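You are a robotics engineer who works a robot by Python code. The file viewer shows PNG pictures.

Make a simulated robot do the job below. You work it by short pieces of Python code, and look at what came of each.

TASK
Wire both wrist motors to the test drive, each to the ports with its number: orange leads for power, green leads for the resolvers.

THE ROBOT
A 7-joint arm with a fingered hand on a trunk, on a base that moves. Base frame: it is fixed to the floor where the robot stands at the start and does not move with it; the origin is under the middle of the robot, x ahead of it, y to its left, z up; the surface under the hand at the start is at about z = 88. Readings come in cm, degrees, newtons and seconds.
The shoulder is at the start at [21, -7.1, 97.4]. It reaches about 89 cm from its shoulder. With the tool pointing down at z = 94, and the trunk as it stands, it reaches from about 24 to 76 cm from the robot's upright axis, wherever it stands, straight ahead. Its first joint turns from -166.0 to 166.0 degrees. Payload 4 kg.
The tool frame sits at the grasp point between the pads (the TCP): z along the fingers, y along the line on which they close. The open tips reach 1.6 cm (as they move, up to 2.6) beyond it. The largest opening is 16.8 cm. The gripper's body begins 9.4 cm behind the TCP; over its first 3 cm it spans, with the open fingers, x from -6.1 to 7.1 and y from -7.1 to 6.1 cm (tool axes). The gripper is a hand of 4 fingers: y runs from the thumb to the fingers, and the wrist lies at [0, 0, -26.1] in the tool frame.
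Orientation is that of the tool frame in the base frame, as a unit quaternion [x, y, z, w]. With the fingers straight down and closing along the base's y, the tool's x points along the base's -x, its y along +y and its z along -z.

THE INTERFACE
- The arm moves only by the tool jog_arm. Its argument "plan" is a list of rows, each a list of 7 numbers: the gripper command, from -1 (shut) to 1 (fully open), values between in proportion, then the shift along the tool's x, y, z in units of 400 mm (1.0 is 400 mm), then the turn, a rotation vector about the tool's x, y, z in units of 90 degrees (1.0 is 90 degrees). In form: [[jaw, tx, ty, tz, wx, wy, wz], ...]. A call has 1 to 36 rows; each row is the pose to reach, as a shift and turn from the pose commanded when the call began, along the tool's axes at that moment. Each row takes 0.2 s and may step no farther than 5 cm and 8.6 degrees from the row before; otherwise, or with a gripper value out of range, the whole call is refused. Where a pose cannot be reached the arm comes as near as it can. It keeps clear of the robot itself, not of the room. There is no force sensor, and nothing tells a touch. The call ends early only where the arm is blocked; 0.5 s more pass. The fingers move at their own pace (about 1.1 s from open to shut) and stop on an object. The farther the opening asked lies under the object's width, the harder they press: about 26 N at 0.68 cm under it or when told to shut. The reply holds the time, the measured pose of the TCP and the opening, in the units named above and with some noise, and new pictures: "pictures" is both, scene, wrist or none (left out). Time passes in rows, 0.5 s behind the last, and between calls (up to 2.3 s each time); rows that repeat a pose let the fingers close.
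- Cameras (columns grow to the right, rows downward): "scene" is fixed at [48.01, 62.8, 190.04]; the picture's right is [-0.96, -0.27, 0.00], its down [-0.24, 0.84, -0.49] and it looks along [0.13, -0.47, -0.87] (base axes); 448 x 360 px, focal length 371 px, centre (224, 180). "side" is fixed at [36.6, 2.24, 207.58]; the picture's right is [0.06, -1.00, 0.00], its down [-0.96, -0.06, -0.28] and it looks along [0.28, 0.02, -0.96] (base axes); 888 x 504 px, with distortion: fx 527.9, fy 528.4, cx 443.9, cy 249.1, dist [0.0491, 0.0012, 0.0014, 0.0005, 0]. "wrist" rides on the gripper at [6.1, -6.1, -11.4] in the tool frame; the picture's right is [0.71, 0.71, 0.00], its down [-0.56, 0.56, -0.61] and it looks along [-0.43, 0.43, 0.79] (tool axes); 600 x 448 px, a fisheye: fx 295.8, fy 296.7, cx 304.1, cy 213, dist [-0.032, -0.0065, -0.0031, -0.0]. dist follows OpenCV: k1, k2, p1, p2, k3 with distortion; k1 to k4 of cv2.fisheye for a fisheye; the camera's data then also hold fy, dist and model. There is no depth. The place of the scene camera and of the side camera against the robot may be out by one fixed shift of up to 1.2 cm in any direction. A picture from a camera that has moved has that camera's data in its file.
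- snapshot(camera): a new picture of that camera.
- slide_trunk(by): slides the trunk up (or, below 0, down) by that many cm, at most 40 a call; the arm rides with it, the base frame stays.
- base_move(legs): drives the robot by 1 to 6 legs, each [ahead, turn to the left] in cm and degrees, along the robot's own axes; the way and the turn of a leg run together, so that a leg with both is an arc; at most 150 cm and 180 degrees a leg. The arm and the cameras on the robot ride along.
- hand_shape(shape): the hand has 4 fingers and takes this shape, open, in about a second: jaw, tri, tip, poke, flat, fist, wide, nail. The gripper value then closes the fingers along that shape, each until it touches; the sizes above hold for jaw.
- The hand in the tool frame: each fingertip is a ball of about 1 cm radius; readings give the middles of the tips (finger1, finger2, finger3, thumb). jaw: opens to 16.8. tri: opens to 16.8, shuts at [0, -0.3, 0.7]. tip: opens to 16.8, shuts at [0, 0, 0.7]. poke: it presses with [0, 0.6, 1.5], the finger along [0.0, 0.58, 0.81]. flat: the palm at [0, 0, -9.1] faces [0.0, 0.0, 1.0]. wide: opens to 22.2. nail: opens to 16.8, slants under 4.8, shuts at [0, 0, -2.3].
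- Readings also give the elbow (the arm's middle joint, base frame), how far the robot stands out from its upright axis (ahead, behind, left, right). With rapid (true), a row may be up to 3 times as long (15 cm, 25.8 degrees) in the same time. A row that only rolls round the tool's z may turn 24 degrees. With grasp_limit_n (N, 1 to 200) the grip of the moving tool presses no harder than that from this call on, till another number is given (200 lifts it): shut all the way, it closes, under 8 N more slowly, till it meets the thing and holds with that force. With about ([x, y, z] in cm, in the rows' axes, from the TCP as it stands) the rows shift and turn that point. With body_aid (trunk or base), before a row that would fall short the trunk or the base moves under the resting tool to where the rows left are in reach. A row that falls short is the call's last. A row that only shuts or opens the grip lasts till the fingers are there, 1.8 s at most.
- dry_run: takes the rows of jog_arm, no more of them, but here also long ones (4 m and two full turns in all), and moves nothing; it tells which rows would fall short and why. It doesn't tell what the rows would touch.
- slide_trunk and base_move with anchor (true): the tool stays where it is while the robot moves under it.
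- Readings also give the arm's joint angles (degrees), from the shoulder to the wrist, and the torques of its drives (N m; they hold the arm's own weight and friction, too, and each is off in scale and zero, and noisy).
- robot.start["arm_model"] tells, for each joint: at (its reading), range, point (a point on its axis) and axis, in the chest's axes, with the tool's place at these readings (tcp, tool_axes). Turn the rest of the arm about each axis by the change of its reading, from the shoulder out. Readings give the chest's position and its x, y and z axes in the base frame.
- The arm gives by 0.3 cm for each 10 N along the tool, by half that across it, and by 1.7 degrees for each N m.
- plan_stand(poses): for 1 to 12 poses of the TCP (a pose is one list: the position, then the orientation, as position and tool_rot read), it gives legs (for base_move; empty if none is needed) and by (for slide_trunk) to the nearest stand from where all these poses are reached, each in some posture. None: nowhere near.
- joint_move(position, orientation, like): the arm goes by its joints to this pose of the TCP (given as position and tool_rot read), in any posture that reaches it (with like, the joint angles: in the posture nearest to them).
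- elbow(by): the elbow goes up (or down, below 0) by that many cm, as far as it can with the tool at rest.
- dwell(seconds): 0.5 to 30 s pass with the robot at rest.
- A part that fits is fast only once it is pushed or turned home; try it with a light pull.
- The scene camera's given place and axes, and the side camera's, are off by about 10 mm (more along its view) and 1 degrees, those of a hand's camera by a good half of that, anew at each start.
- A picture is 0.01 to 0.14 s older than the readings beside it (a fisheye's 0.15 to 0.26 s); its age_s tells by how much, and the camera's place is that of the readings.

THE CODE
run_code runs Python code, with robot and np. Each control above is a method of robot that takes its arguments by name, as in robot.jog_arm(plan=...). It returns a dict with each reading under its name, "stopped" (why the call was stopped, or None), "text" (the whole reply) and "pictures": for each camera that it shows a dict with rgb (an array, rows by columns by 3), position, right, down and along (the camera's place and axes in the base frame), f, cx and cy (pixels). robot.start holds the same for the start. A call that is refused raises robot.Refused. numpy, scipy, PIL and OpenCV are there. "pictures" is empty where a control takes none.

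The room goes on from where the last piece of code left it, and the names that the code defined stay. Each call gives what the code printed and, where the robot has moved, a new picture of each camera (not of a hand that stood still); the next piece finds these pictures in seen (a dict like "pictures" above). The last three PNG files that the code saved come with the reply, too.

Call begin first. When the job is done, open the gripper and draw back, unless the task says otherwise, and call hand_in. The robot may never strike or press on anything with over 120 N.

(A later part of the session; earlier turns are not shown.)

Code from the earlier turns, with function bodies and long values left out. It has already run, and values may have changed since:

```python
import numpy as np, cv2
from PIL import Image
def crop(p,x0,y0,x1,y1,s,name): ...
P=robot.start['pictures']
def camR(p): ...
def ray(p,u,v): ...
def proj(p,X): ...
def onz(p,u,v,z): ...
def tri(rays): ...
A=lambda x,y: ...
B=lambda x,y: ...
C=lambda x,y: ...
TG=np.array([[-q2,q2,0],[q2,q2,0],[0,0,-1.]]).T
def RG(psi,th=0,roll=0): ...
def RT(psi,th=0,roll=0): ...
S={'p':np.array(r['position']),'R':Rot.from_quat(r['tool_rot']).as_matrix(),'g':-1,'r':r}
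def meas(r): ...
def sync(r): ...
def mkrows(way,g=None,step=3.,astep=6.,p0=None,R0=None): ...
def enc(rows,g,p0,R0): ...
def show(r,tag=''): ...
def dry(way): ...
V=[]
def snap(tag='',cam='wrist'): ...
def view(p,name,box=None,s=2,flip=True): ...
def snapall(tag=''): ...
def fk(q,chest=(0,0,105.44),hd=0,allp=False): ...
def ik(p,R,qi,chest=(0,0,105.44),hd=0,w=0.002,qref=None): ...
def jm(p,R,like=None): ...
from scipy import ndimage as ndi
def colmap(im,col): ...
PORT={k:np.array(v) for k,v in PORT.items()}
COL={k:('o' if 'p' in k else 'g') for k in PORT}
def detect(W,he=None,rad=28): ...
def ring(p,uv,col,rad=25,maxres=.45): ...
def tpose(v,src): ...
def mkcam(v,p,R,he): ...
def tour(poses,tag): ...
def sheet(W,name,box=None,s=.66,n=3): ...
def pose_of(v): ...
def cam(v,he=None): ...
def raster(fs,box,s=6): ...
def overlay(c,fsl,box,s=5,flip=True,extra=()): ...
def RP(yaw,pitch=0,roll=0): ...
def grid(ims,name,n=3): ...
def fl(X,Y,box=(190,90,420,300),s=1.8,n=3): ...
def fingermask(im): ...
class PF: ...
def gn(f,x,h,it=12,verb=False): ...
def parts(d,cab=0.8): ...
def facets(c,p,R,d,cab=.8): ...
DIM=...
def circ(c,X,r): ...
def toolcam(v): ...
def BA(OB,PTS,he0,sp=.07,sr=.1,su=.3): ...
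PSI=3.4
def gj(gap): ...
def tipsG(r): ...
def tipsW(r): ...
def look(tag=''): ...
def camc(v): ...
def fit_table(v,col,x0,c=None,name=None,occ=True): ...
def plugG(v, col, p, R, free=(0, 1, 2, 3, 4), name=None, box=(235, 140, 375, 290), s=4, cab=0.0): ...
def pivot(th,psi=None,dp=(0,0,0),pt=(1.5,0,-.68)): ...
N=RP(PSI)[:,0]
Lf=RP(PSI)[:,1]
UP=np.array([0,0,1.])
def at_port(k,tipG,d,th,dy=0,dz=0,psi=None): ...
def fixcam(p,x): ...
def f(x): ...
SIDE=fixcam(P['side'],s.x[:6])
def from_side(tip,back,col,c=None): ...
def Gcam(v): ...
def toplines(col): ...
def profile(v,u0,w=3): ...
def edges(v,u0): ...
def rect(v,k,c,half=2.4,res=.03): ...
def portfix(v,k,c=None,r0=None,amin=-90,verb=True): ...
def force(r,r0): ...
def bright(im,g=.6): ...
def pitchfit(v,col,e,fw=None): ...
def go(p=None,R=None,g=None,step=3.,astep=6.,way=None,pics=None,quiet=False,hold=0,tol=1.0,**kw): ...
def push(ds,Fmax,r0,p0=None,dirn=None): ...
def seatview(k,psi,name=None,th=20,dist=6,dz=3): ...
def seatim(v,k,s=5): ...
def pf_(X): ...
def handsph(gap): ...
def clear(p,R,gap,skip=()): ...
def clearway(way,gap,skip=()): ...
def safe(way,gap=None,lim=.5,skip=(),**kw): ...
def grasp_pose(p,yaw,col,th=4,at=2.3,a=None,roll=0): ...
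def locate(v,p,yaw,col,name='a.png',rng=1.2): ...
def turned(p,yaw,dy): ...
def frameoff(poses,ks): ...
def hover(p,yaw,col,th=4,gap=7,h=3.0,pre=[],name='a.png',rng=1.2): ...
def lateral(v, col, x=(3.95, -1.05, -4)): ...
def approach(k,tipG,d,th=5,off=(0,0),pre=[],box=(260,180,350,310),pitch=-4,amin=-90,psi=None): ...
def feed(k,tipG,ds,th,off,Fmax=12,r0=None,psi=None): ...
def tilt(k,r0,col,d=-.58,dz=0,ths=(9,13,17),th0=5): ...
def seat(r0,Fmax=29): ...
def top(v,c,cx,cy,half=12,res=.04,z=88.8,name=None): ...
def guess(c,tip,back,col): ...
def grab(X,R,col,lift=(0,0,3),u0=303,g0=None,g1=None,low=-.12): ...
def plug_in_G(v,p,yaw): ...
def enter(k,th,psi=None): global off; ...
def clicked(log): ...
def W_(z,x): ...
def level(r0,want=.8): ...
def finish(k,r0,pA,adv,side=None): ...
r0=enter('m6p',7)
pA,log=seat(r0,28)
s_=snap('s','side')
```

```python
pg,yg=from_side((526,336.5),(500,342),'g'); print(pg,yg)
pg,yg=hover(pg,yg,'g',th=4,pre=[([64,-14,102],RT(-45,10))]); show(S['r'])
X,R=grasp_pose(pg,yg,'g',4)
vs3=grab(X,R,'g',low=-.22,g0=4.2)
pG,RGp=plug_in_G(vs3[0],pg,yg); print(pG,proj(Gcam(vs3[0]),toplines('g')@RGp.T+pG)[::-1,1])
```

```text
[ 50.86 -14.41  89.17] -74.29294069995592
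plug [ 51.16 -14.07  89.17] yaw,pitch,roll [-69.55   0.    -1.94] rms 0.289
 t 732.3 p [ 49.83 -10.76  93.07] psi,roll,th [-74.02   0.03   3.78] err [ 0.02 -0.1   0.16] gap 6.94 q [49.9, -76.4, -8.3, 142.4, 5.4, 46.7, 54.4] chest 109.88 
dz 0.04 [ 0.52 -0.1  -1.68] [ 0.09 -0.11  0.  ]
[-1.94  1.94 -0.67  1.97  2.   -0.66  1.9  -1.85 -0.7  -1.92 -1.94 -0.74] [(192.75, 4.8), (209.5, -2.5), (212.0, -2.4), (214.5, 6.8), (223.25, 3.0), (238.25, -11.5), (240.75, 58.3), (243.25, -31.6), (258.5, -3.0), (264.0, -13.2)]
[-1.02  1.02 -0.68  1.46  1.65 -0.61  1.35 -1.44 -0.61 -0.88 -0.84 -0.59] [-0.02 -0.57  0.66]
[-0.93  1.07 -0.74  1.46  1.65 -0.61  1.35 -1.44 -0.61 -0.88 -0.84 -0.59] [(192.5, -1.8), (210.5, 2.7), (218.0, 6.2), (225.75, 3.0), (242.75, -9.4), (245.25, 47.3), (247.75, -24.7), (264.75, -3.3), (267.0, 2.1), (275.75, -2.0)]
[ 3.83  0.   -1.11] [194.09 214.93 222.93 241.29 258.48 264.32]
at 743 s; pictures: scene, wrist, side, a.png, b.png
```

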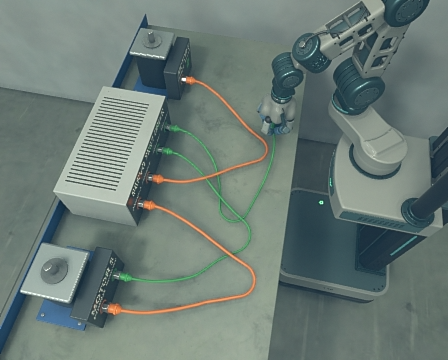

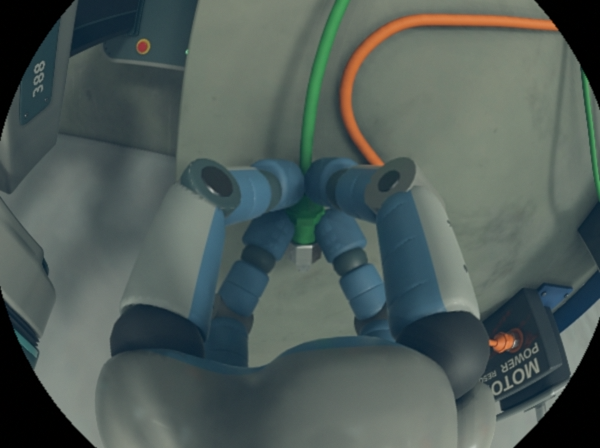

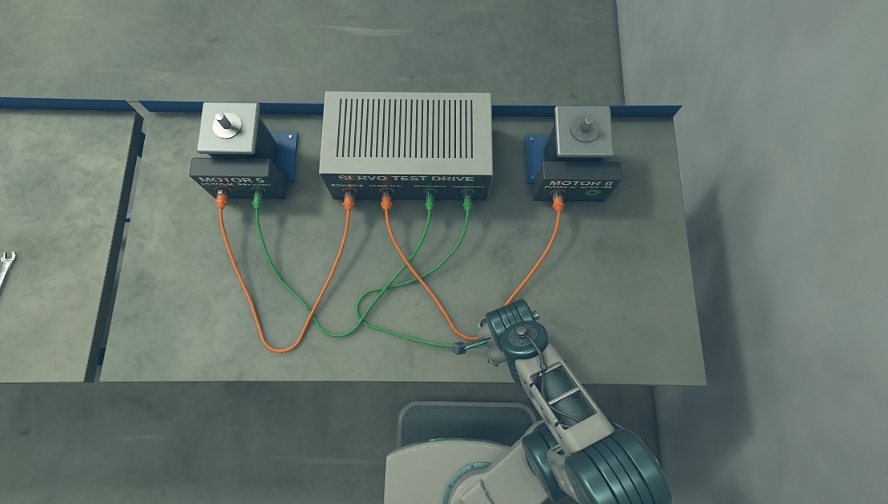

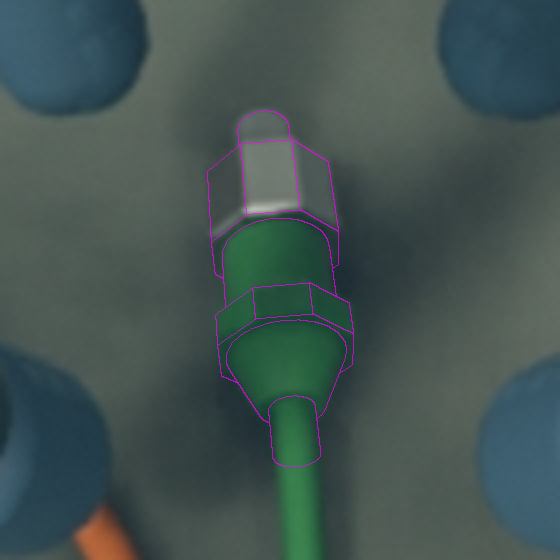

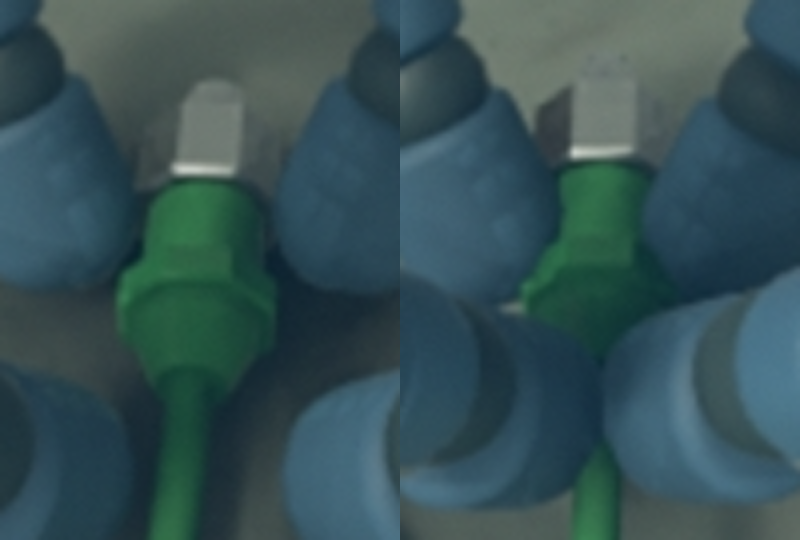

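```python
go(X+[0,0,.6],R,step=.8,quiet=True); go(X+[0,0,.15],R,step=.2,quiet=True)
go(g=gj(4.2),hold=4,quiet=True); go(X+[0,0,3],R,step=1,quiet=True); go(g=gj(7),hold=2,quiet=True)
v=look('pre'); pg,yg=locate(v,pg,yg,'g')
def grab(X,R,col,lift=(0,0,3),u0=303,g0=None,g1=None,low=-.25):
    g0=g0 or (4.4 if col=='g' else 4.8); g1=g1 or (3.5 if col=='g' else 3.9)
    go(g=gj(g0),hold=3,quiet=True)
    go(X+[0,0,2.6],R,quiet=True,step=1.5)
    go(X+[0,0,.4],R,step=.6,quiet=True); vs=[]
    r0=go(X+[0,0,.2],R,g=gj(g1),hold=3,quiet=True)
    for dz in np.arange(0.05,low-.01,-.05):
        r=go(X+[0,0,dz],R,quiet=True); F=force(r,r0); print(round(dz,2),F[2].round(1),end='; ')
        if F[2]<-2.5: break
    vs.append(look('g0')); print(tipsG(S['r']).ravel(),edges(vs[-1],u0))
    r=go(g=-1,hold=5,quiet=True); print(tipsG(r).ravel(),force(r,r0))
    go(X+[0,0,.8],R,step=.4,quiet=True); r=go(X+np.array(lift),R,step=.8,quiet=True); vs.append(look('g1')); print(tipsG(S['r']).ravel(),edges(vs[-1],u0))
    grid([view(v,None,(255,150,355,285),4) for v in vs],'b.png',2)
    return vs
X,R=grasp_pose(pg,yg,'g',4)
vs3=grab(X,R,'g',g0=4.2)
```

```text
plug [ 50.96 -14.17  89.17] yaw,pitch,roll [-73.71   0.    -1.93] rms 0.262
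0.05 -1.3; 0.0 -1.3; -0.05 0.2; -0.1 -0.1; -0.15 -1.5; -0.2 -1.7; -0.25 -4.5; [-1.93  1.9  -0.59  1.87  1.92 -0.65  1.96 -1.93 -0.7  -1.95 -1.88 -0.57] [(176.0, -1.9), (186.25, -2.1), (192.0, -2.8), (195.0, 7.0), (214.5, -3.5), (217.0, 6.1), (240.75, -11.9), (243.25, 35.1), (246.0, -9.3), (261.25, -4.8), (266.5, -12.8)]
[-0.91  0.93 -0.17  1.39  1.32 -0.5   1.51 -1.53 -0.51 -1.15 -1.15 -0.34] [-0.59 -0.05 -1.2 ]
[-0.91  0.93 -0.17  1.39  1.32 -0.5   1.59 -1.49 -0.55 -1.15 -1.15 -0.34] [(172.5, -2.5), (174.5, -2.3), (178.25, -2.2), (208.75, 2.6), (212.0, -3.1), (216.0, 5.8), (222.0, -2.8), (237.25, -8.2), (239.75, 52.9), (242.5, -30.8), (262.5, -6.1)]
at 763 s; pictures: scene, wrist, side, a.png, b.png
```

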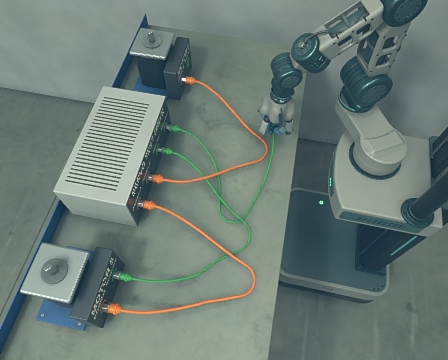

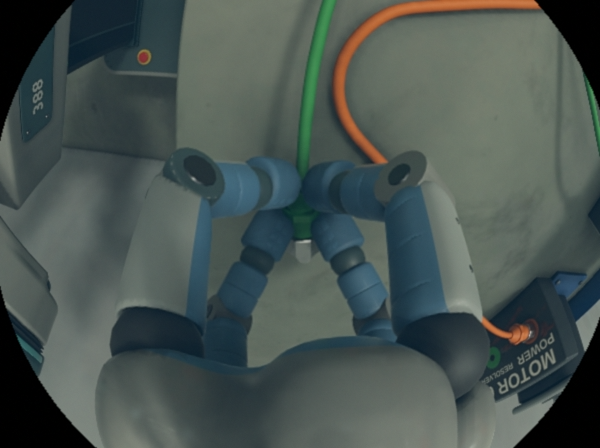

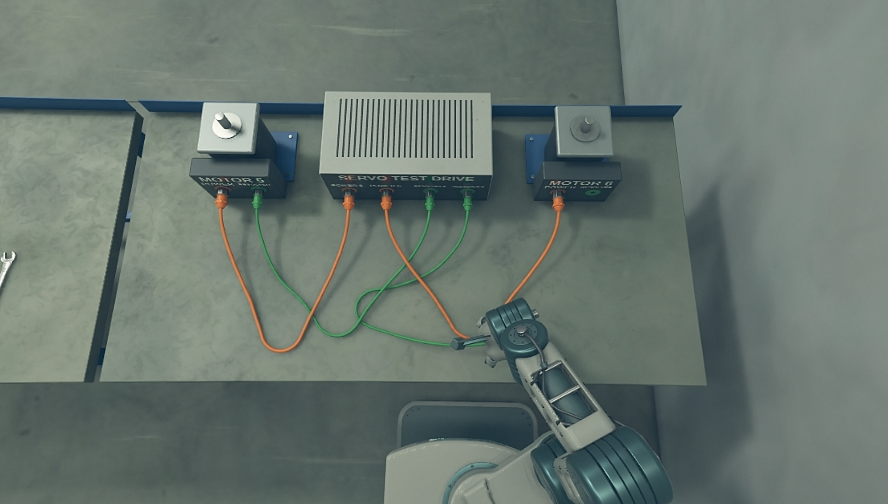

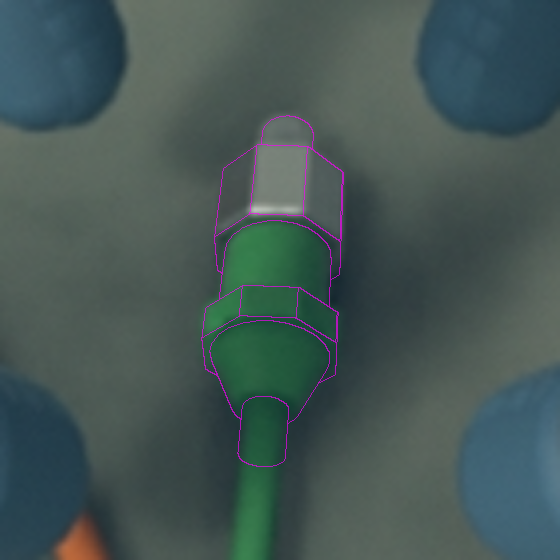

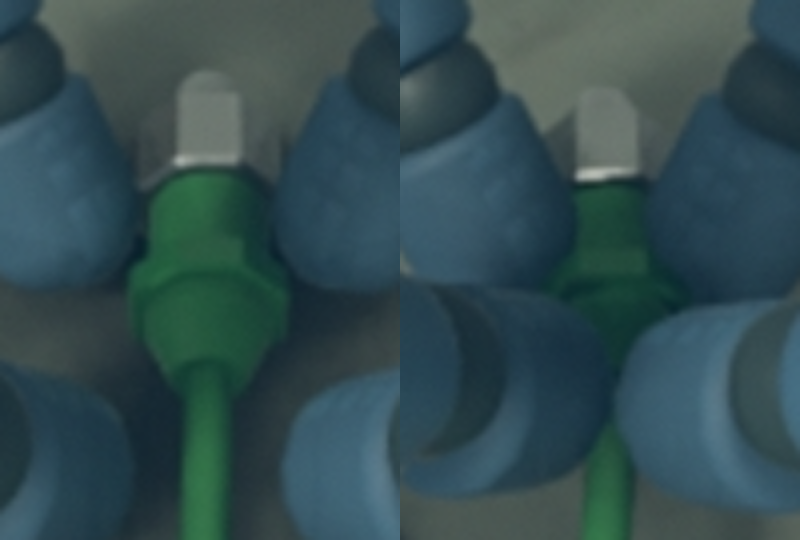

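```python
go(X+[0,0,.7],R,step=.8,quiet=True); go(X+[0,0,.1],R,step=.2,quiet=True)
go(g=gj(4.2),hold=4,quiet=True); go(X+[0,0,3],R,step=1,quiet=True); go(g=gj(7),hold=2,quiet=True)
v=look('pre'); pg,yg=locate(v,pg,yg,'g',name=None)
X,R=grasp_pose(pg,yg,'g',4)
vs3=grab(X,R,'g',g0=4.2,low=-.15)
```

```text
plug [ 50.83 -13.97  89.17] yaw,pitch,roll [-75.6    0.    -3.51] rms 0.317
0.05 -1.4; 0.0 1.0; -0.05 -1.2; -0.1 0.9; -0.15 0.2; [-1.98  1.92 -0.54  1.99  1.94 -0.68  1.85 -1.9  -0.75 -1.95 -1.9  -0.81] [(182.5, -2.0), (189.25, -4.1), (191.75, 9.0), (208.25, -2.3), (210.75, -2.7), (214.5, 3.3), (238.0, -11.2), (240.5, 47.4), (242.75, -22.0), (258.5, -6.3), (264.0, -6.4)]
[-0.97  0.98 -0.54  1.43  1.57 -0.49  1.43 -1.39 -0.64 -0.93 -0.85 -0.6 ] [-0.1  0.   1. ]
[-0.97  0.98 -0.54  1.43  1.57 -0.49  1.43 -1.39 -0.64 -0.93 -0.85 -0.6 ] [(177.0, -2.2), (190.5, -2.0), (209.5, 2.4), (216.25, -3.2), (219.5, 4.1), (226.75, -2.2), (236.25, 1.9), (239.25, 1.9), (242.5, -9.2), (245.0, 62.2), (247.5, -30.6), (262.5, -2.2)]
at 783 s; pictures: scene, wrist, side, b.png
```

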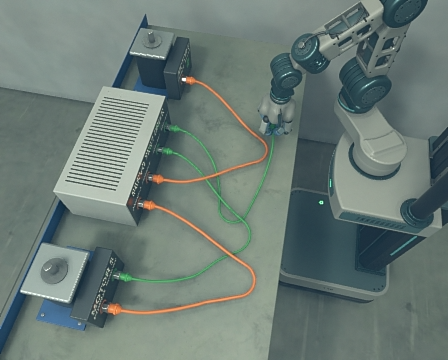

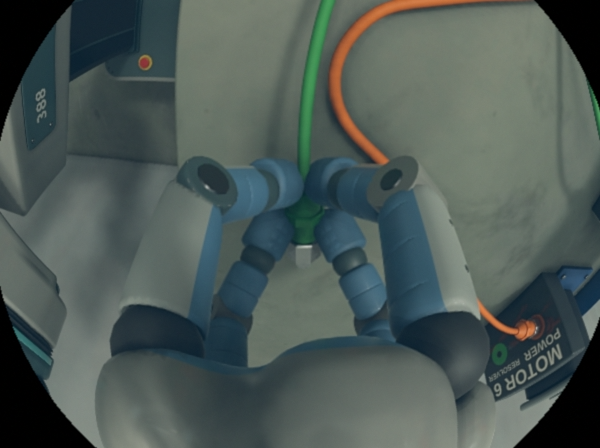

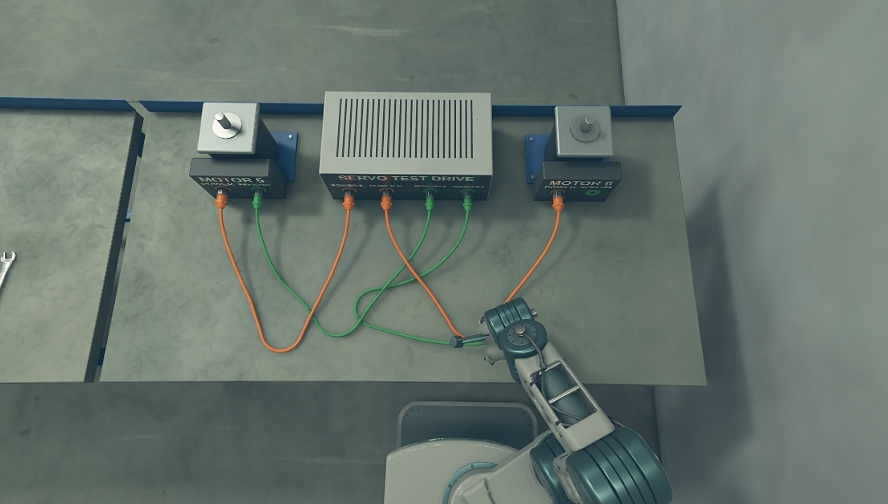

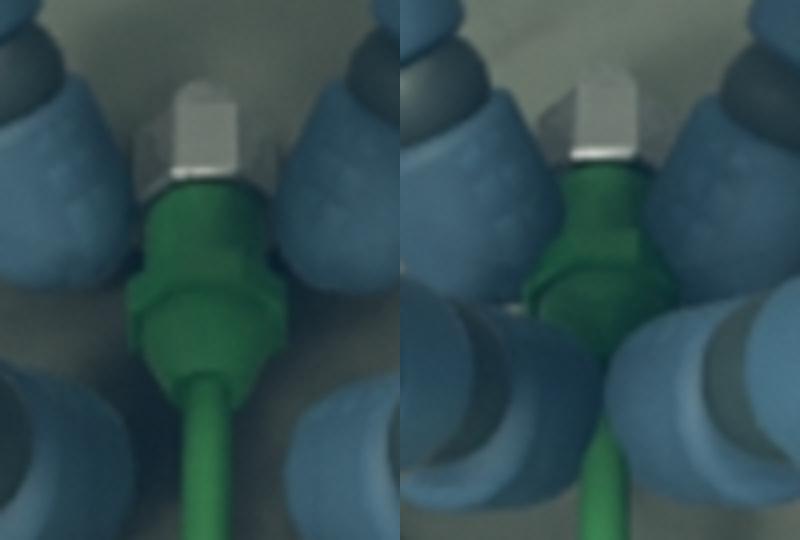

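```python
safe([([51,-15,95],RT(-76,4)),([54,-25,96],RT(-62,4))],0,step=1.2,astep=4); print(edges(look(),303),tipsG(S['r']).ravel())
tipG=np.array([5.28,0,-1.08])
pre=[([61,-31,97],RT(-35,4)),([69,-31,96.5],RT(-8,4))]
off,im=approach('m6r',tipG,3,th=5,pre=pre,pitch=-4); Image.fromarray(im).save('a.png')
```

```text
t 786.0 p [ 54.05 -25.01  96.09] psi,roll,th [-62.25  -0.1    3.95] err [ 0.05 -0.01  0.09] gap 1.68 q [70.0, -67.1, -0.1, 125.2, 5.8, 53.0, 12.4] chest 109.46 
[(197.25, 2.0), (204.5, 2.0), (209.75, 3.7), (213.5, -1.9), (216.25, -2.5), (220.25, 9.2), (226.5, -2.0), (242.5, -10.4), (245.0, 50.8), (247.75, -24.3), (268.75, -3.2)] [-0.97  0.98 -0.54  1.43  1.57 -0.49  1.43 -1.39 -0.64 -0.93 -0.85 -0.6 ]
port off (left,up) 0.147 -0.089 r 1.694 n 90 res 0.006
[(175.75, 2.3), (179.75, 1.9), (182.5, 2.4), (184.75, 2.1), (195.25, -8.1), (197.5, 18.8), (209.75, 2.7), (216.75, -17.8), (219.5, 10.6), (227.5, -9.0), (243.0, -6.9), (245.25, 24.6), (247.75, -11.3), (251.75, 2.1), (258.5, 2.4), (263.75, -2.8), (268.5, -3.3), (277.75, 2.7), (280.0, -12.5)]
[(np.float64(0.31), np.float64(1.34)), (np.float64(-0.49), np.float64(2.74))] [-0.97  0.98 -0.54  1.43  1.57 -0.49  1.43 -1.39 -0.64 -0.93 -0.85 -0.6 ]
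at 792 s; pictures: scene, wrist, side, a.png
```

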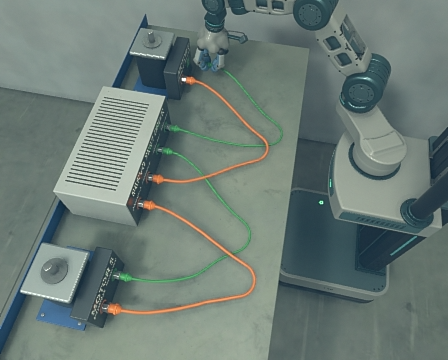

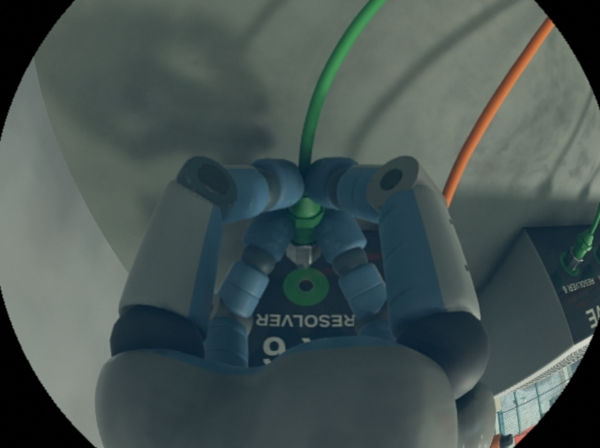

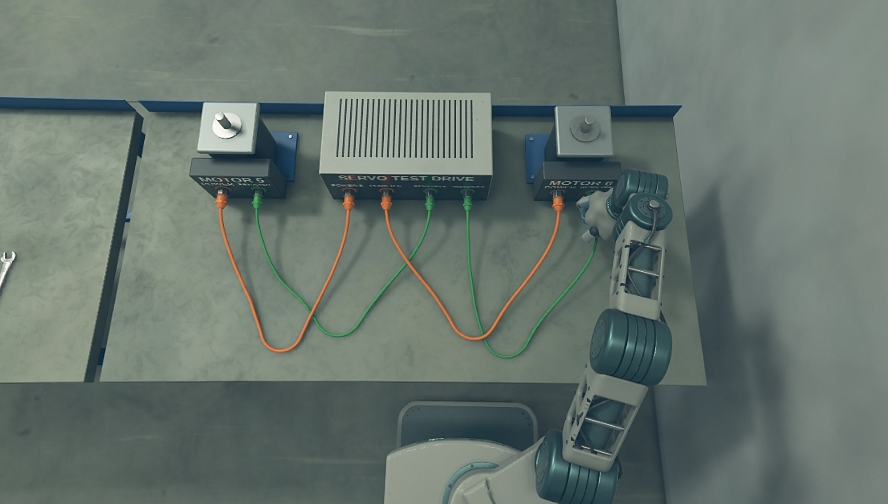

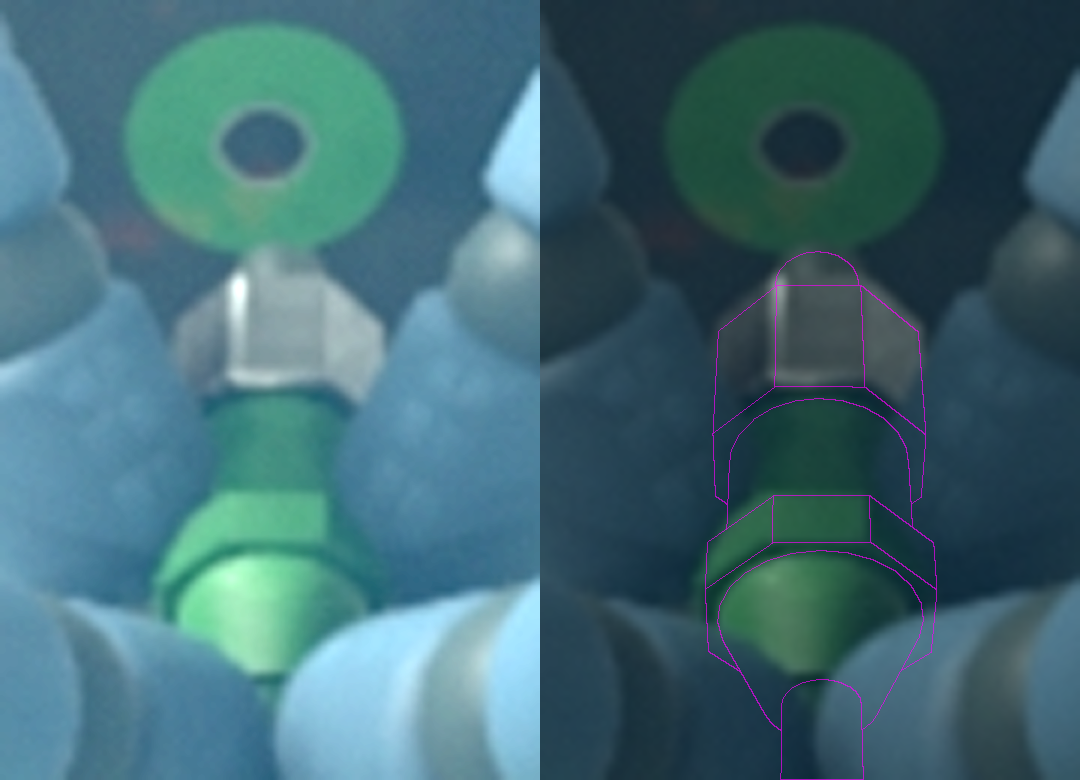

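```python
tipG=np.array([5.30,-.02,-1.03])
r0=enter('m6r',5)
```

```text
port off (left,up) 0.016 -0.104 r 1.705 n 60 res 0.008
d 0.15 F [0.  0.  0.1] err [-0.07 -0.16  0.16] depth~-0.15
d 0.00 F [-0.1  0.1  0.4] err [ 0.05 -0.    0.22] depth~0.01
d -0.15 F [1.5 0.7 1.3] err [ 0.05 -0.1   0.21] depth~0.07
d -0.30 F [2.2 0.7 1.9] err [-0.04 -0.11  0.15] depth~0.19
d -0.45 F [2.7 0.8 1.9] err [-0.18 -0.11  0.17] depth~0.31
d -0.60 F [4.8 0.4 2. ] err [-0.26 -0.01  0.2 ] depth~0.35
d -0.75 F [ 3.9 -0.4  1.7] err [-0.29  0.05  0.13] depth~0.54
d -0.90 F [ 7.1 -0.1  2. ] err [-0.42  0.06  0.15] depth~0.53
d -1.05 F [10.6 -1.6  2.5] err [-0.55  0.04  0.15] depth~0.49
[(175.75, 1.9), (178.5, 1.8), (182.0, 2.0), (184.5, 2.0), (195.0, -7.5), (197.25, 17.3), (209.5, 1.9), (216.5, -18.2), (219.0, 10.4), (221.0, -3.1), (227.25, -6.9), (242.25, -4.6), (244.75, 12.0), (246.75, -9.4), (262.75, -4.9)]
at 800 s; pictures: scene, wrist, side, a.png
```

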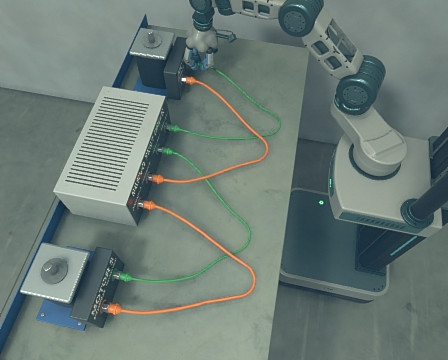

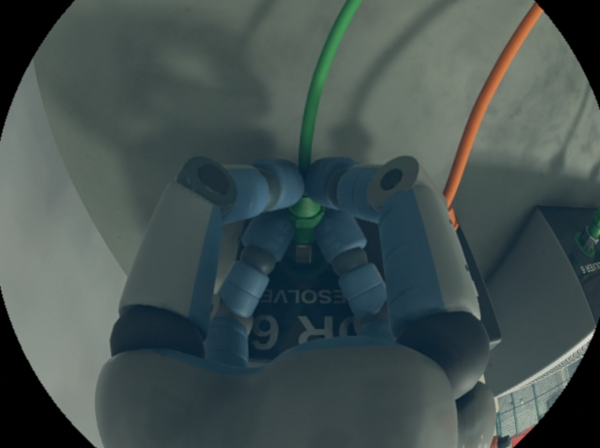

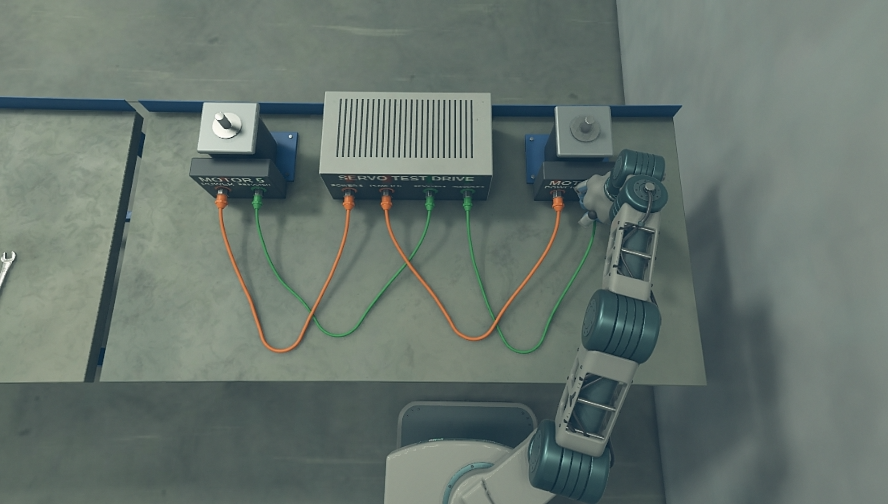

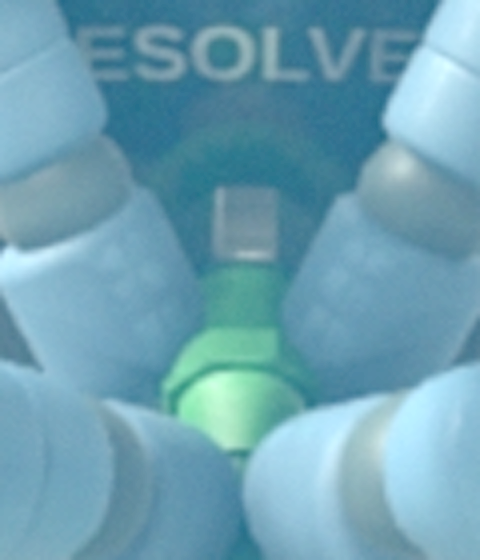

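```python
v1=tilt('m6r',r0,'g',d=-.64,th0=5,ths=(9,13,16))
level(r0,0.5)
pA,log=seat(r0,29)
adv=np.median([l[2] for l in log[-4:]])
if adv>.58: v=finish('m6r',r0,pA,adv,side=35)
```

```text
loose [-1.45  1.46 -0.63  1.53  1.58 -0.68  1.63 -1.51 -0.7  -1.38 -1.39 -0.72] [-1.29  0.27  0.12]
9 [-0.38 -0.22 -0.38]
13 [-0.86  0.1  -0.7 ]
16 [-1.49  0.03 -0.67]
[(170.75, 2.4), (172.25, 1.9), (193.0, -17.9), (195.75, 22.6), (202.75, -1.9), (206.25, -2.7), (208.5, -2.3), (214.25, -9.2), (217.0, 7.4), (224.75, -3.1), (237.0, -7.6), (239.5, 29.6), (242.0, -15.2), (250.0, -3.4), (255.75, -5.4), (272.75, -2.2), (284.0, 10.1)]
tight [-1.    0.99 -0.39  1.41  1.32 -0.55  1.5  -1.44 -0.66 -1.07 -1.08 -0.43] [ 0.44  0.21 -1.94]
level 0 [ 2.63 -0.26  0.65]
d 0.30 F [ 7.1 -0.7  0.1] adv 0.21 tips [ 1.41  1.32 -0.55  1.39 -1.41 -0.67]
d 0.60 F [10.8 -0.8 -0.6] adv 0.17 tips [ 1.41  1.32 -0.55  1.39 -1.41 -0.67]
d 0.80 F [13.9 -1.6 -0.8] adv 0.24 tips [ 1.41  1.32 -0.55  1.39 -1.41 -0.67]
d 0.95 F [15.6 -1.6 -0.3] adv 0.30 tips [ 1.41  1.32 -0.55  1.39 -1.41 -0.67]
d 1.10 F [14.  -1.2 -0.2] adv 0.70 tips [ 1.41  1.32 -0.55  1.39 -1.41 -0.67]
d 1.25 F [14.3 -1.4  0.1] adv 0.75 tips [ 1.41  1.32 -0.55  1.39 -1.41 -0.67]
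d 1.40 F [16.9 -1.9 -2. ] adv 0.75 tips [ 1.41  1.32 -0.55  1.39 -1.41 -0.67]
d 1.55 F [18.5 -2.2 -1. ] adv 0.76 tips [ 1.41  1.32 -0.55  1.39 -1.41 -0.67]
d 1.70 F [21.5 -2.6 -2.5] adv 0.77 tips [ 1.41  1.32 -0.55  1.39 -1.41 -0.67]
d 1.85 F [26.2 -3.5 -1.9] adv 0.80 tips [ 1.27  1.42 -0.56  1.39 -1.41 -0.67]
d 2.00 F [29.  -3.6 -3.1] adv 0.81 tips [ 1.27  1.42 -0.56  1.39 -1.41 -0.67]
d 1.38 F [15.9 -2.  -1.5] adv 0.78 tips [ 1.27  1.42 -0.56  1.39 -1.41 -0.67]
d 0.88 F [ 4.7  0.7 -0.5] adv 0.75 tips [ 1.36  1.51 -0.73  1.39 -1.41 -0.67]
d 0.58 F [-0.4  1.2 -0.4] adv 0.73 tips [ 1.36  1.51 -0.73  1.39 -1.41 -0.67]
d 0.43 F [-6.1  1.4  0. ] adv 0.71 tips [ 1.36  1.51 -0.73  1.39 -1.41 -0.67]
d 0.88 F [ 4.3  0.1 -0.1] adv 0.73 tips [ 1.36  1.51 -0.73  1.39 -1.41 -0.67]
d 1.28 F [14.2 -1.7 -1.9] adv 0.76 tips [ 1.31  1.32 -0.54  1.39 -1.41 -0.67]
d 1.53 F [18.9 -2.1 -2.2] adv 0.77 tips [ 1.31  1.32 -0.54  1.39 -1.41 -0.67]
d 1.08 F [ 9.3 -0.3 -0.5] adv 0.76 tips [ 1.31  1.32 -0.54  1.39 -1.41 -0.67]
d 0.78 F [ 2.2  1.4 -0.6] adv 0.73 tips [ 1.4   1.39 -0.73  1.39 -1.41 -0.67]
at 826 s; pictures: scene, wrist, side, a.png
```

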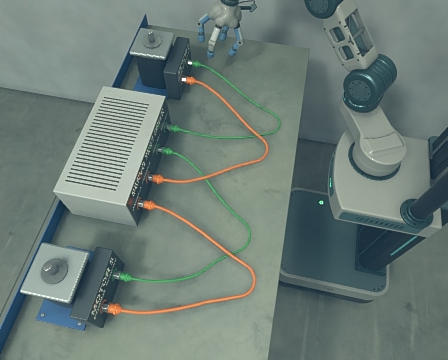

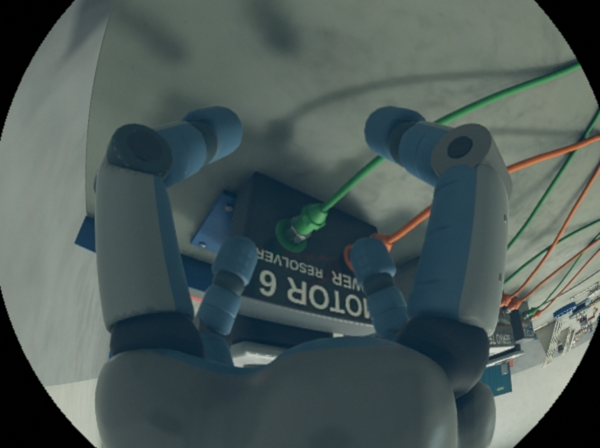

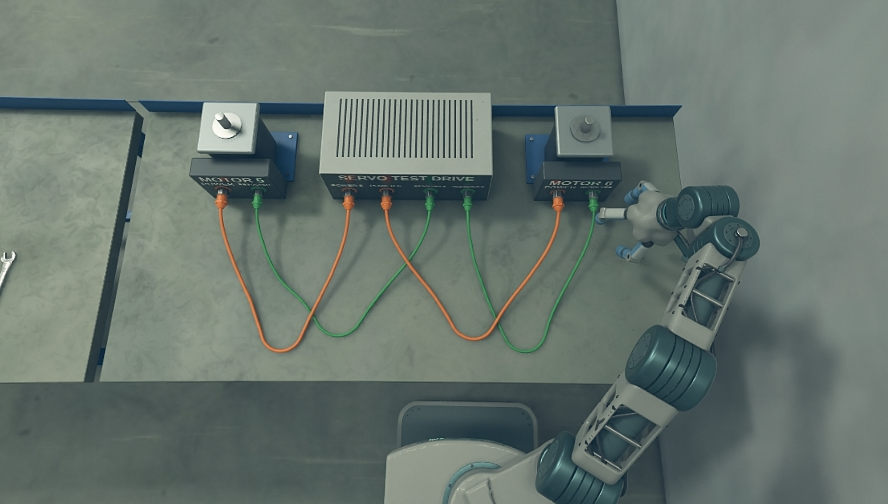

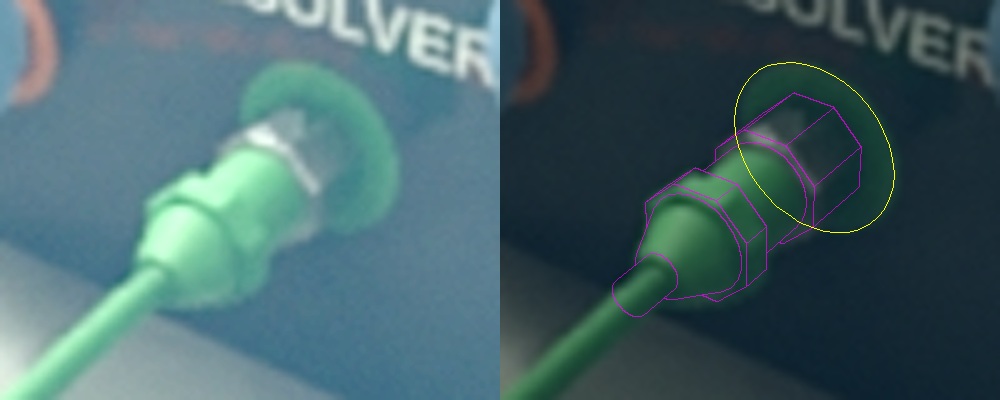

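```python
safe([([66,-32,106],RT(20,12)),([56,-14,114],RT(3,10))],9)
robot.dwell(seconds=3)
avg=np.mean([robot.snapshot(camera='side')['pictures']['side']['rgb'].astype(float) for i in range(8)],0)
st=P['side']['rgb'].astype(float); ims=[]
for k in PORT:
    col=COL[k]; u=proj(SIDE,PORT[k]); x0,y0=int(round(u[0])),int(round(u[1]))
    m=colmap(st[y0-7:y0+8,x0-11:x0+12],col); m=np.clip(m-(m.max()*.35+np.median(m)*.65),0,None); yy,xx=np.mgrid[y0-7:y0+8,x0-11:x0+12]
    du=np.array([(m*xx).sum(),(m*yy).sum()])/m.sum()-u
    s_=np.arange(.3,6.5,.02); l_=np.arange(-1.6,1.61,.1); SS,LL=np.meshgrid(s_,l_,indexing='ij')
    U=proj(SIDE,(PORT[k]-SS[...,None]*N+LL[...,None]*Lf+UP*.3).reshape(-1,3))+du
    cm=ndi.map_coordinates(colmap(avg,col),[U[:,1],U[:,0]],order=3).reshape(SS.shape); cm=cm-np.median(cm[-20:,[0,1,-2,-1]])
    pr=np.clip(cm,0,None).sum(1); w=np.clip(pr-.55*pr[s_>1.5].max(),0,None)*(s_>1.2)
    print(k,'colour centroid behind the panel %.2f cm'%((w*s_).sum()/w.sum()),'du',du)
    ims.append(cv2.resize(avg[y0-12:y0+30,x0-16:x0+16].astype(np.uint8),None,fx=6,fy=6,interpolation=cv2.INTER_CUBIC))
grid(ims,'a.png',8)
```

```text
t 829.4 p [ 55.96 -14.05 114.26] psi,roll,th [ 2.91  0.15 10.11] err [-0.04 -0.05  0.26] gap 8.92 q [62.2, -80.8, -12.3, 101.6, 18.6, 80.7, -45.1] chest 109.51 
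m5p colour centroid behind the panel 3.19 cm du [ 0.23 -0.3 ]
m5r colour centroid behind the panel 3.26 cm du [-0.12 -0.28]
dp5 colour centroid behind the panel 3.34 cm du [-0.11 -0.4 ]
dp6 colour centroid behind the panel 3.24 cm du [0.12 0.02]
dr5 colour centroid behind the panel 3.38 cm du [-0.12 -0.14]
dr6 colour centroid behind the panel 3.31 cm du [-0.03 -0.04]
m6p colour centroid behind the panel 3.05 cm du [ 0.27 -0.35]
m6r colour centroid behind the panel 3.24 cm du [ 0.08 -0.29]
at 832 s; pictures: scene, wrist, side, a.png
```

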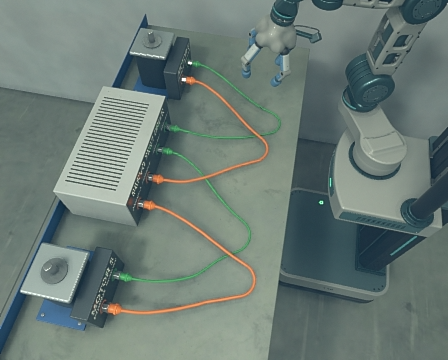

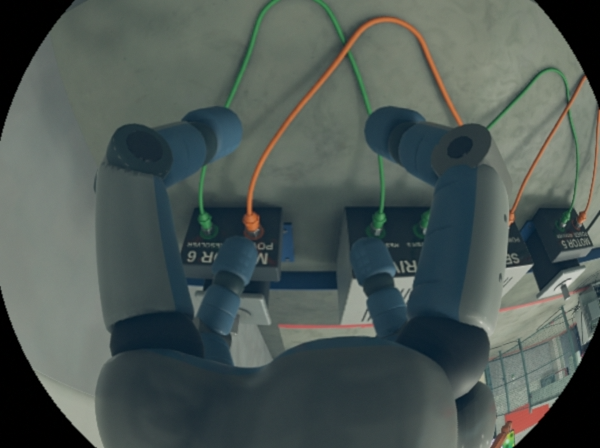

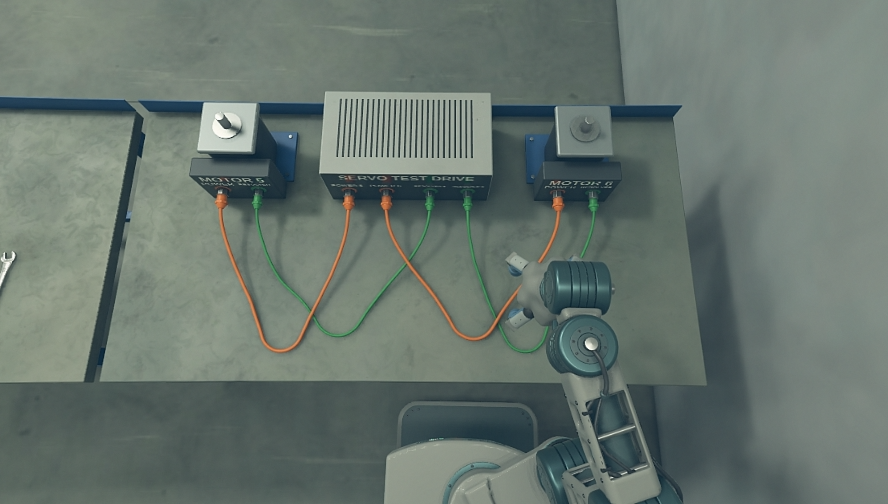

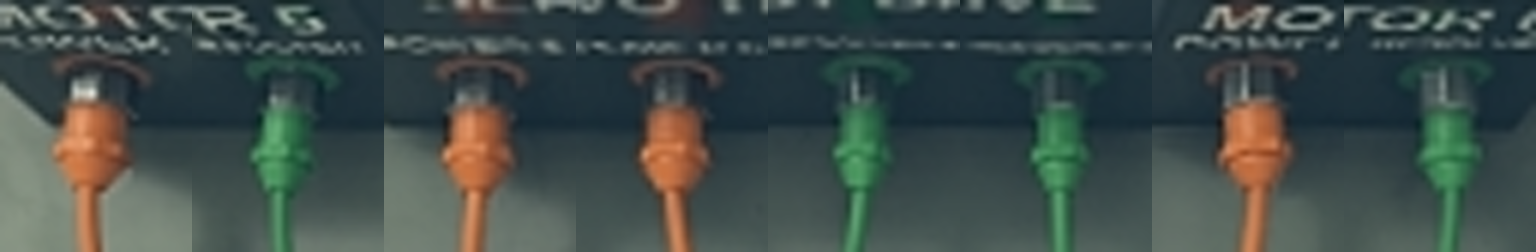

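```python
SV=[v for v in V if v['tag']=='seat']; order=['dr5','m5r','dp5','m5p','dr6','dp6','m6p','m6r']; print(len(SV))
ims=[]
for k,v in zip(order,SV):
    c=cam(v); col=COL[k]
    try: o=portfix(v,k,c,r0=1.705,amin=10,verb=False)
    except Exception as e: o=np.zeros(2)
    if np.linalg.norm(o)>.3: o=np.zeros(2)
    H=PORT[k]+Lf*o[0]+UP*o[1]; d=DIM[col].copy(); d[0]=.001
    def pose(x): Rp=RP(PSI+x[1],x[2],x[3]); return H+N*.7-Rp[:,0]*(.7+x[0]),Rp
    best=None
    for r_ in (-12,0,12):
        x=np.array([.05,0,1.5,r_]); p,Rp=pose(x)
        yy,xx=np.mgrid[:448,:600]; a=proj(c,H-N*.9); b=proj(c,H-N*4); dd=(b-a)/np.linalg.norm(b-a)
        oc=((xx-a[0])*dd[0]+(yy-a[1])*dd[1])<0
        pf=PF(v,c,p,Rp,d,occ=oc,band=4)
        x,e=gn(lambda x:pf.res(c,*pose(x),d),x,np.array([.04,.7,.7,3]))
        if best is None or e<best[1]: best=(x,e)
    x,e=best; print(k,'gap %.2f cm yaw %.1f pitch %.1f'%tuple(x[:3]),'rms %.2f'%e,o)
    u=np.round(proj(c,H-N*2)).astype(int); ims.append(overlay(c,[facets(c,*pose(x),d)],(u[0]-40,u[1]-35,u[0]+40,u[1]+35),4))
grid(ims,'a.png',4)
```

```text
8
dr5 gap 0.27 cm yaw 1.6 pitch 1.4 rms 0.30 [ 0.14 -0.03]
m5r gap 0.30 cm yaw -1.7 pitch 1.2 rms 0.32 [-0.05 -0.12]
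dp5 gap 0.16 cm yaw 0.9 pitch 3.2 rms 0.41 [-0.08 -0.02]
m5p gap -0.00 cm yaw 1.7 pitch 2.7 rms 0.38 [ 0.04 -0.  ]
dr6 gap 0.30 cm yaw 1.7 pitch 0.6 rms 0.25 [-0.03 -0.06]
dp6 gap 0.03 cm yaw -0.3 pitch 1.9 rms 0.39 [-0.03 -0.03]
m6p gap -0.02 cm yaw 1.4 pitch 1.3 rms 0.35 [-0.01  0.03]
m6r gap 0.22 cm yaw 0.6 pitch 0.5 rms 0.26 [-0.09  0.03]
at 832 s; pictures: a.png
```

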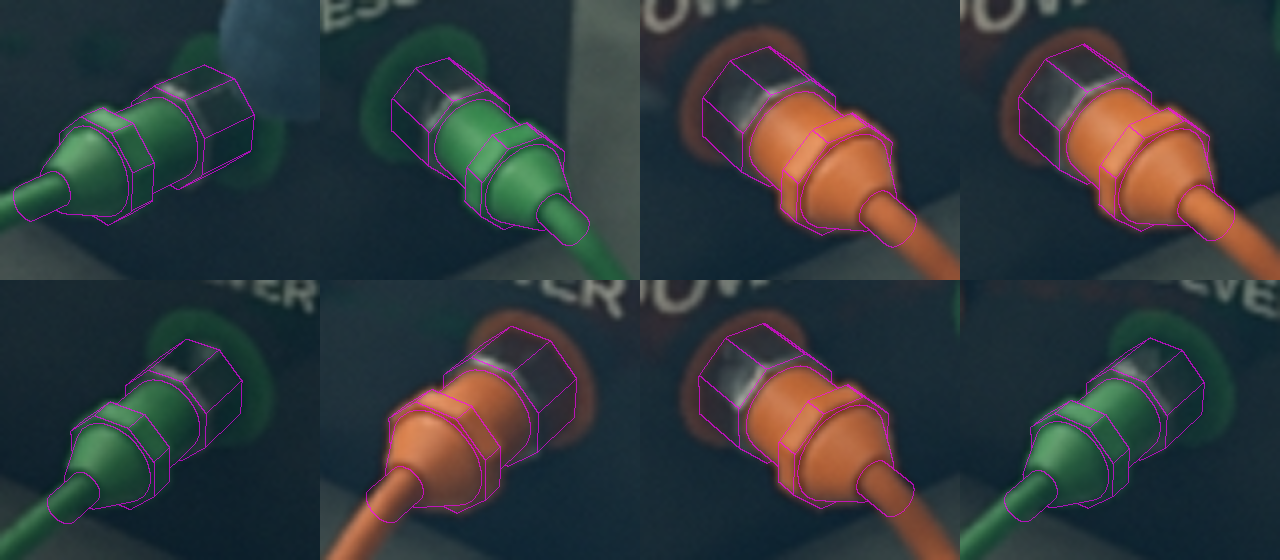

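```python
def topview(k):
    G=RG(PSI-180,-10); X=PORT[k]-N*7.7; X[2]=98.3
    return X,G@TG.T
safe([([62,-8,106],RT(-60,5)),([66,-4,104],RT(-120,0)),([70,-1.5,102],RT(-176.6,-8))],7,quiet=True)
TV={}
def topim(v,k):
    c=cam(v); g=np.arange(-1.2,5.2,.016); l=np.arange(-2.4,2.4,.016); SS,LL=np.meshgrid(g,-l,indexing='ij')
    U=proj(c,(PORT[k]-SS[...,None]*N+LL[...,None]*Lf+UP*.6).reshape(-1,3)).reshape(*SS.shape,2).astype(np.float32)
    im=bright(cv2.remap(v['rgb'],U[...,0],U[...,1],cv2.INTER_CUBIC),.7).copy()
    for s_ in (0,1.55): i=int((s_+1.2)/.016); im[i,:25]=(255,255,0); im[i,-25:]=(255,255,0)
    cv2.putText(im,k,(5,390),0,.6,(255,255,255),2); return im
for k in ('m6r','m6p','dr6','dr5','dp6','dp5'):
    X,R=topview(k)
    try:
        safe([(S['p']*[1,1,0]+[0,0,100.5],S['R']),(X*[1,1,0]+[0,0,100.5],R),(X,R)],7,quiet=True); TV[k]=look('top')
    except RuntimeError as e: print(k,str(e)[:150])
grid([topim(v,k) for k,v in TV.items()],'a.png',3)
```

```text
at 856 s; pictures: scene, wrist, side, a.png
```

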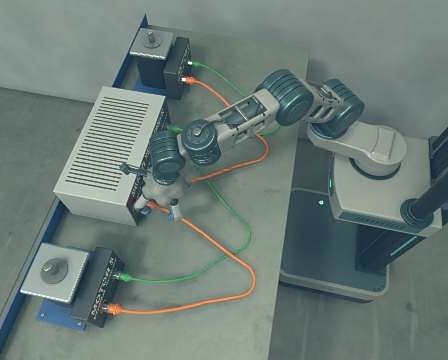

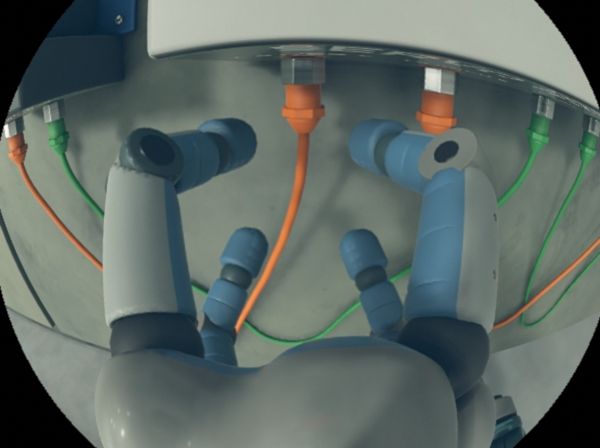

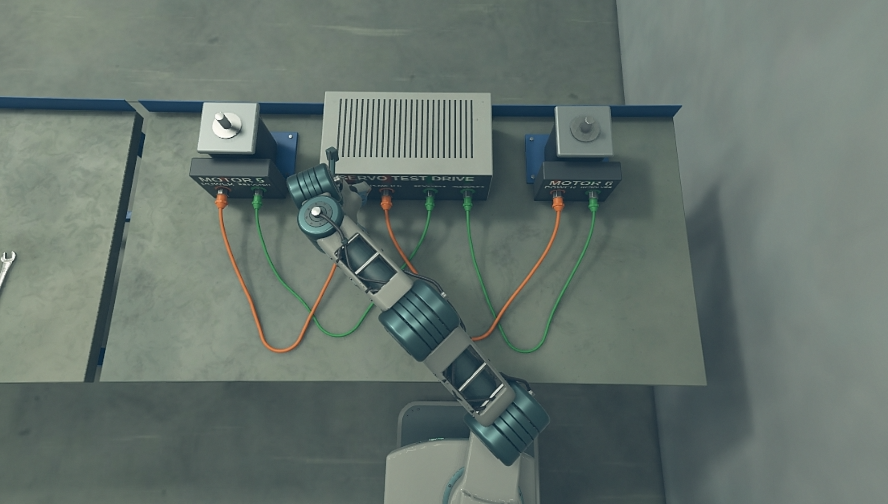

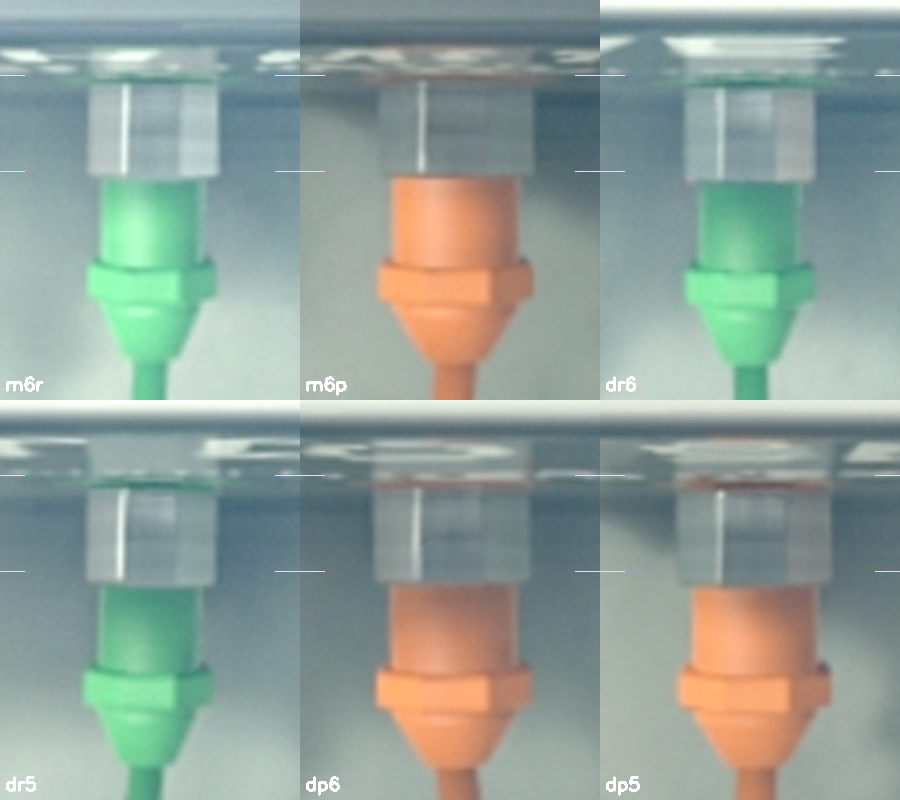

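```python
safe([(S['p']-N*3+UP*6,S['R']),([64,12,110],RT(-120,0)),([58,0,114],RT(-50,8)),([52,-8,116],RT(3,10))],7)
go(g=1,hold=3); r=robot.dwell(seconds=5)
s_=snap('end','side'); crop(s_,170,80,690,390,2.5,'a.png')
d=np.abs(cv2.GaussianBlur(s_['rgb'],(0,0),1).astype(float)-cv2.GaussianBlur(P['side']['rgb'],(0,0),1)).mean(2)
for nm,(x0,y0,x1,y1) in {'m5':(185,98,300,180),'drive':(315,88,497,180),'m6':(520,100,626,180)}.items():
    a=cv2.cvtColor(P['side']['rgb'][y0:y1,x0:x1],cv2.COLOR_RGB2GRAY).astype(np.float32); b=cv2.cvtColor(s_['rgb'][y0:y1,x0:x1],cv2.COLOR_RGB2GRAY).astype(np.float32)
    print(nm,'shift px',np.round(cv2.phaseCorrelate(a,b)[0],2))
```

```text
t 863.9 p [ 51.9   -8.14 116.18] psi,roll,th [3.16 0.12 9.85] err [-0.1  -0.14  0.18] gap 6.92 q [68.5, -81.7, 1.0, 78.8, -76.6, 92.1, 44.1] chest 108.25 
 t 865.5 p [ 51.92  -8.1  116.14] psi,roll,th [3.12 0.12 9.86] err [-0.08 -0.1   0.14] gap 16.77 q [68.5, -81.7, 1.1, 78.8, -76.5, 92.1, 44.3] chest 108.25 
m5 shift px [-0.02  0.01]
drive shift px [ 0.   -0.01]
m6 shift px [0.04 0.04]
at 871 s; pictures: scene, wrist, side, a.png
```

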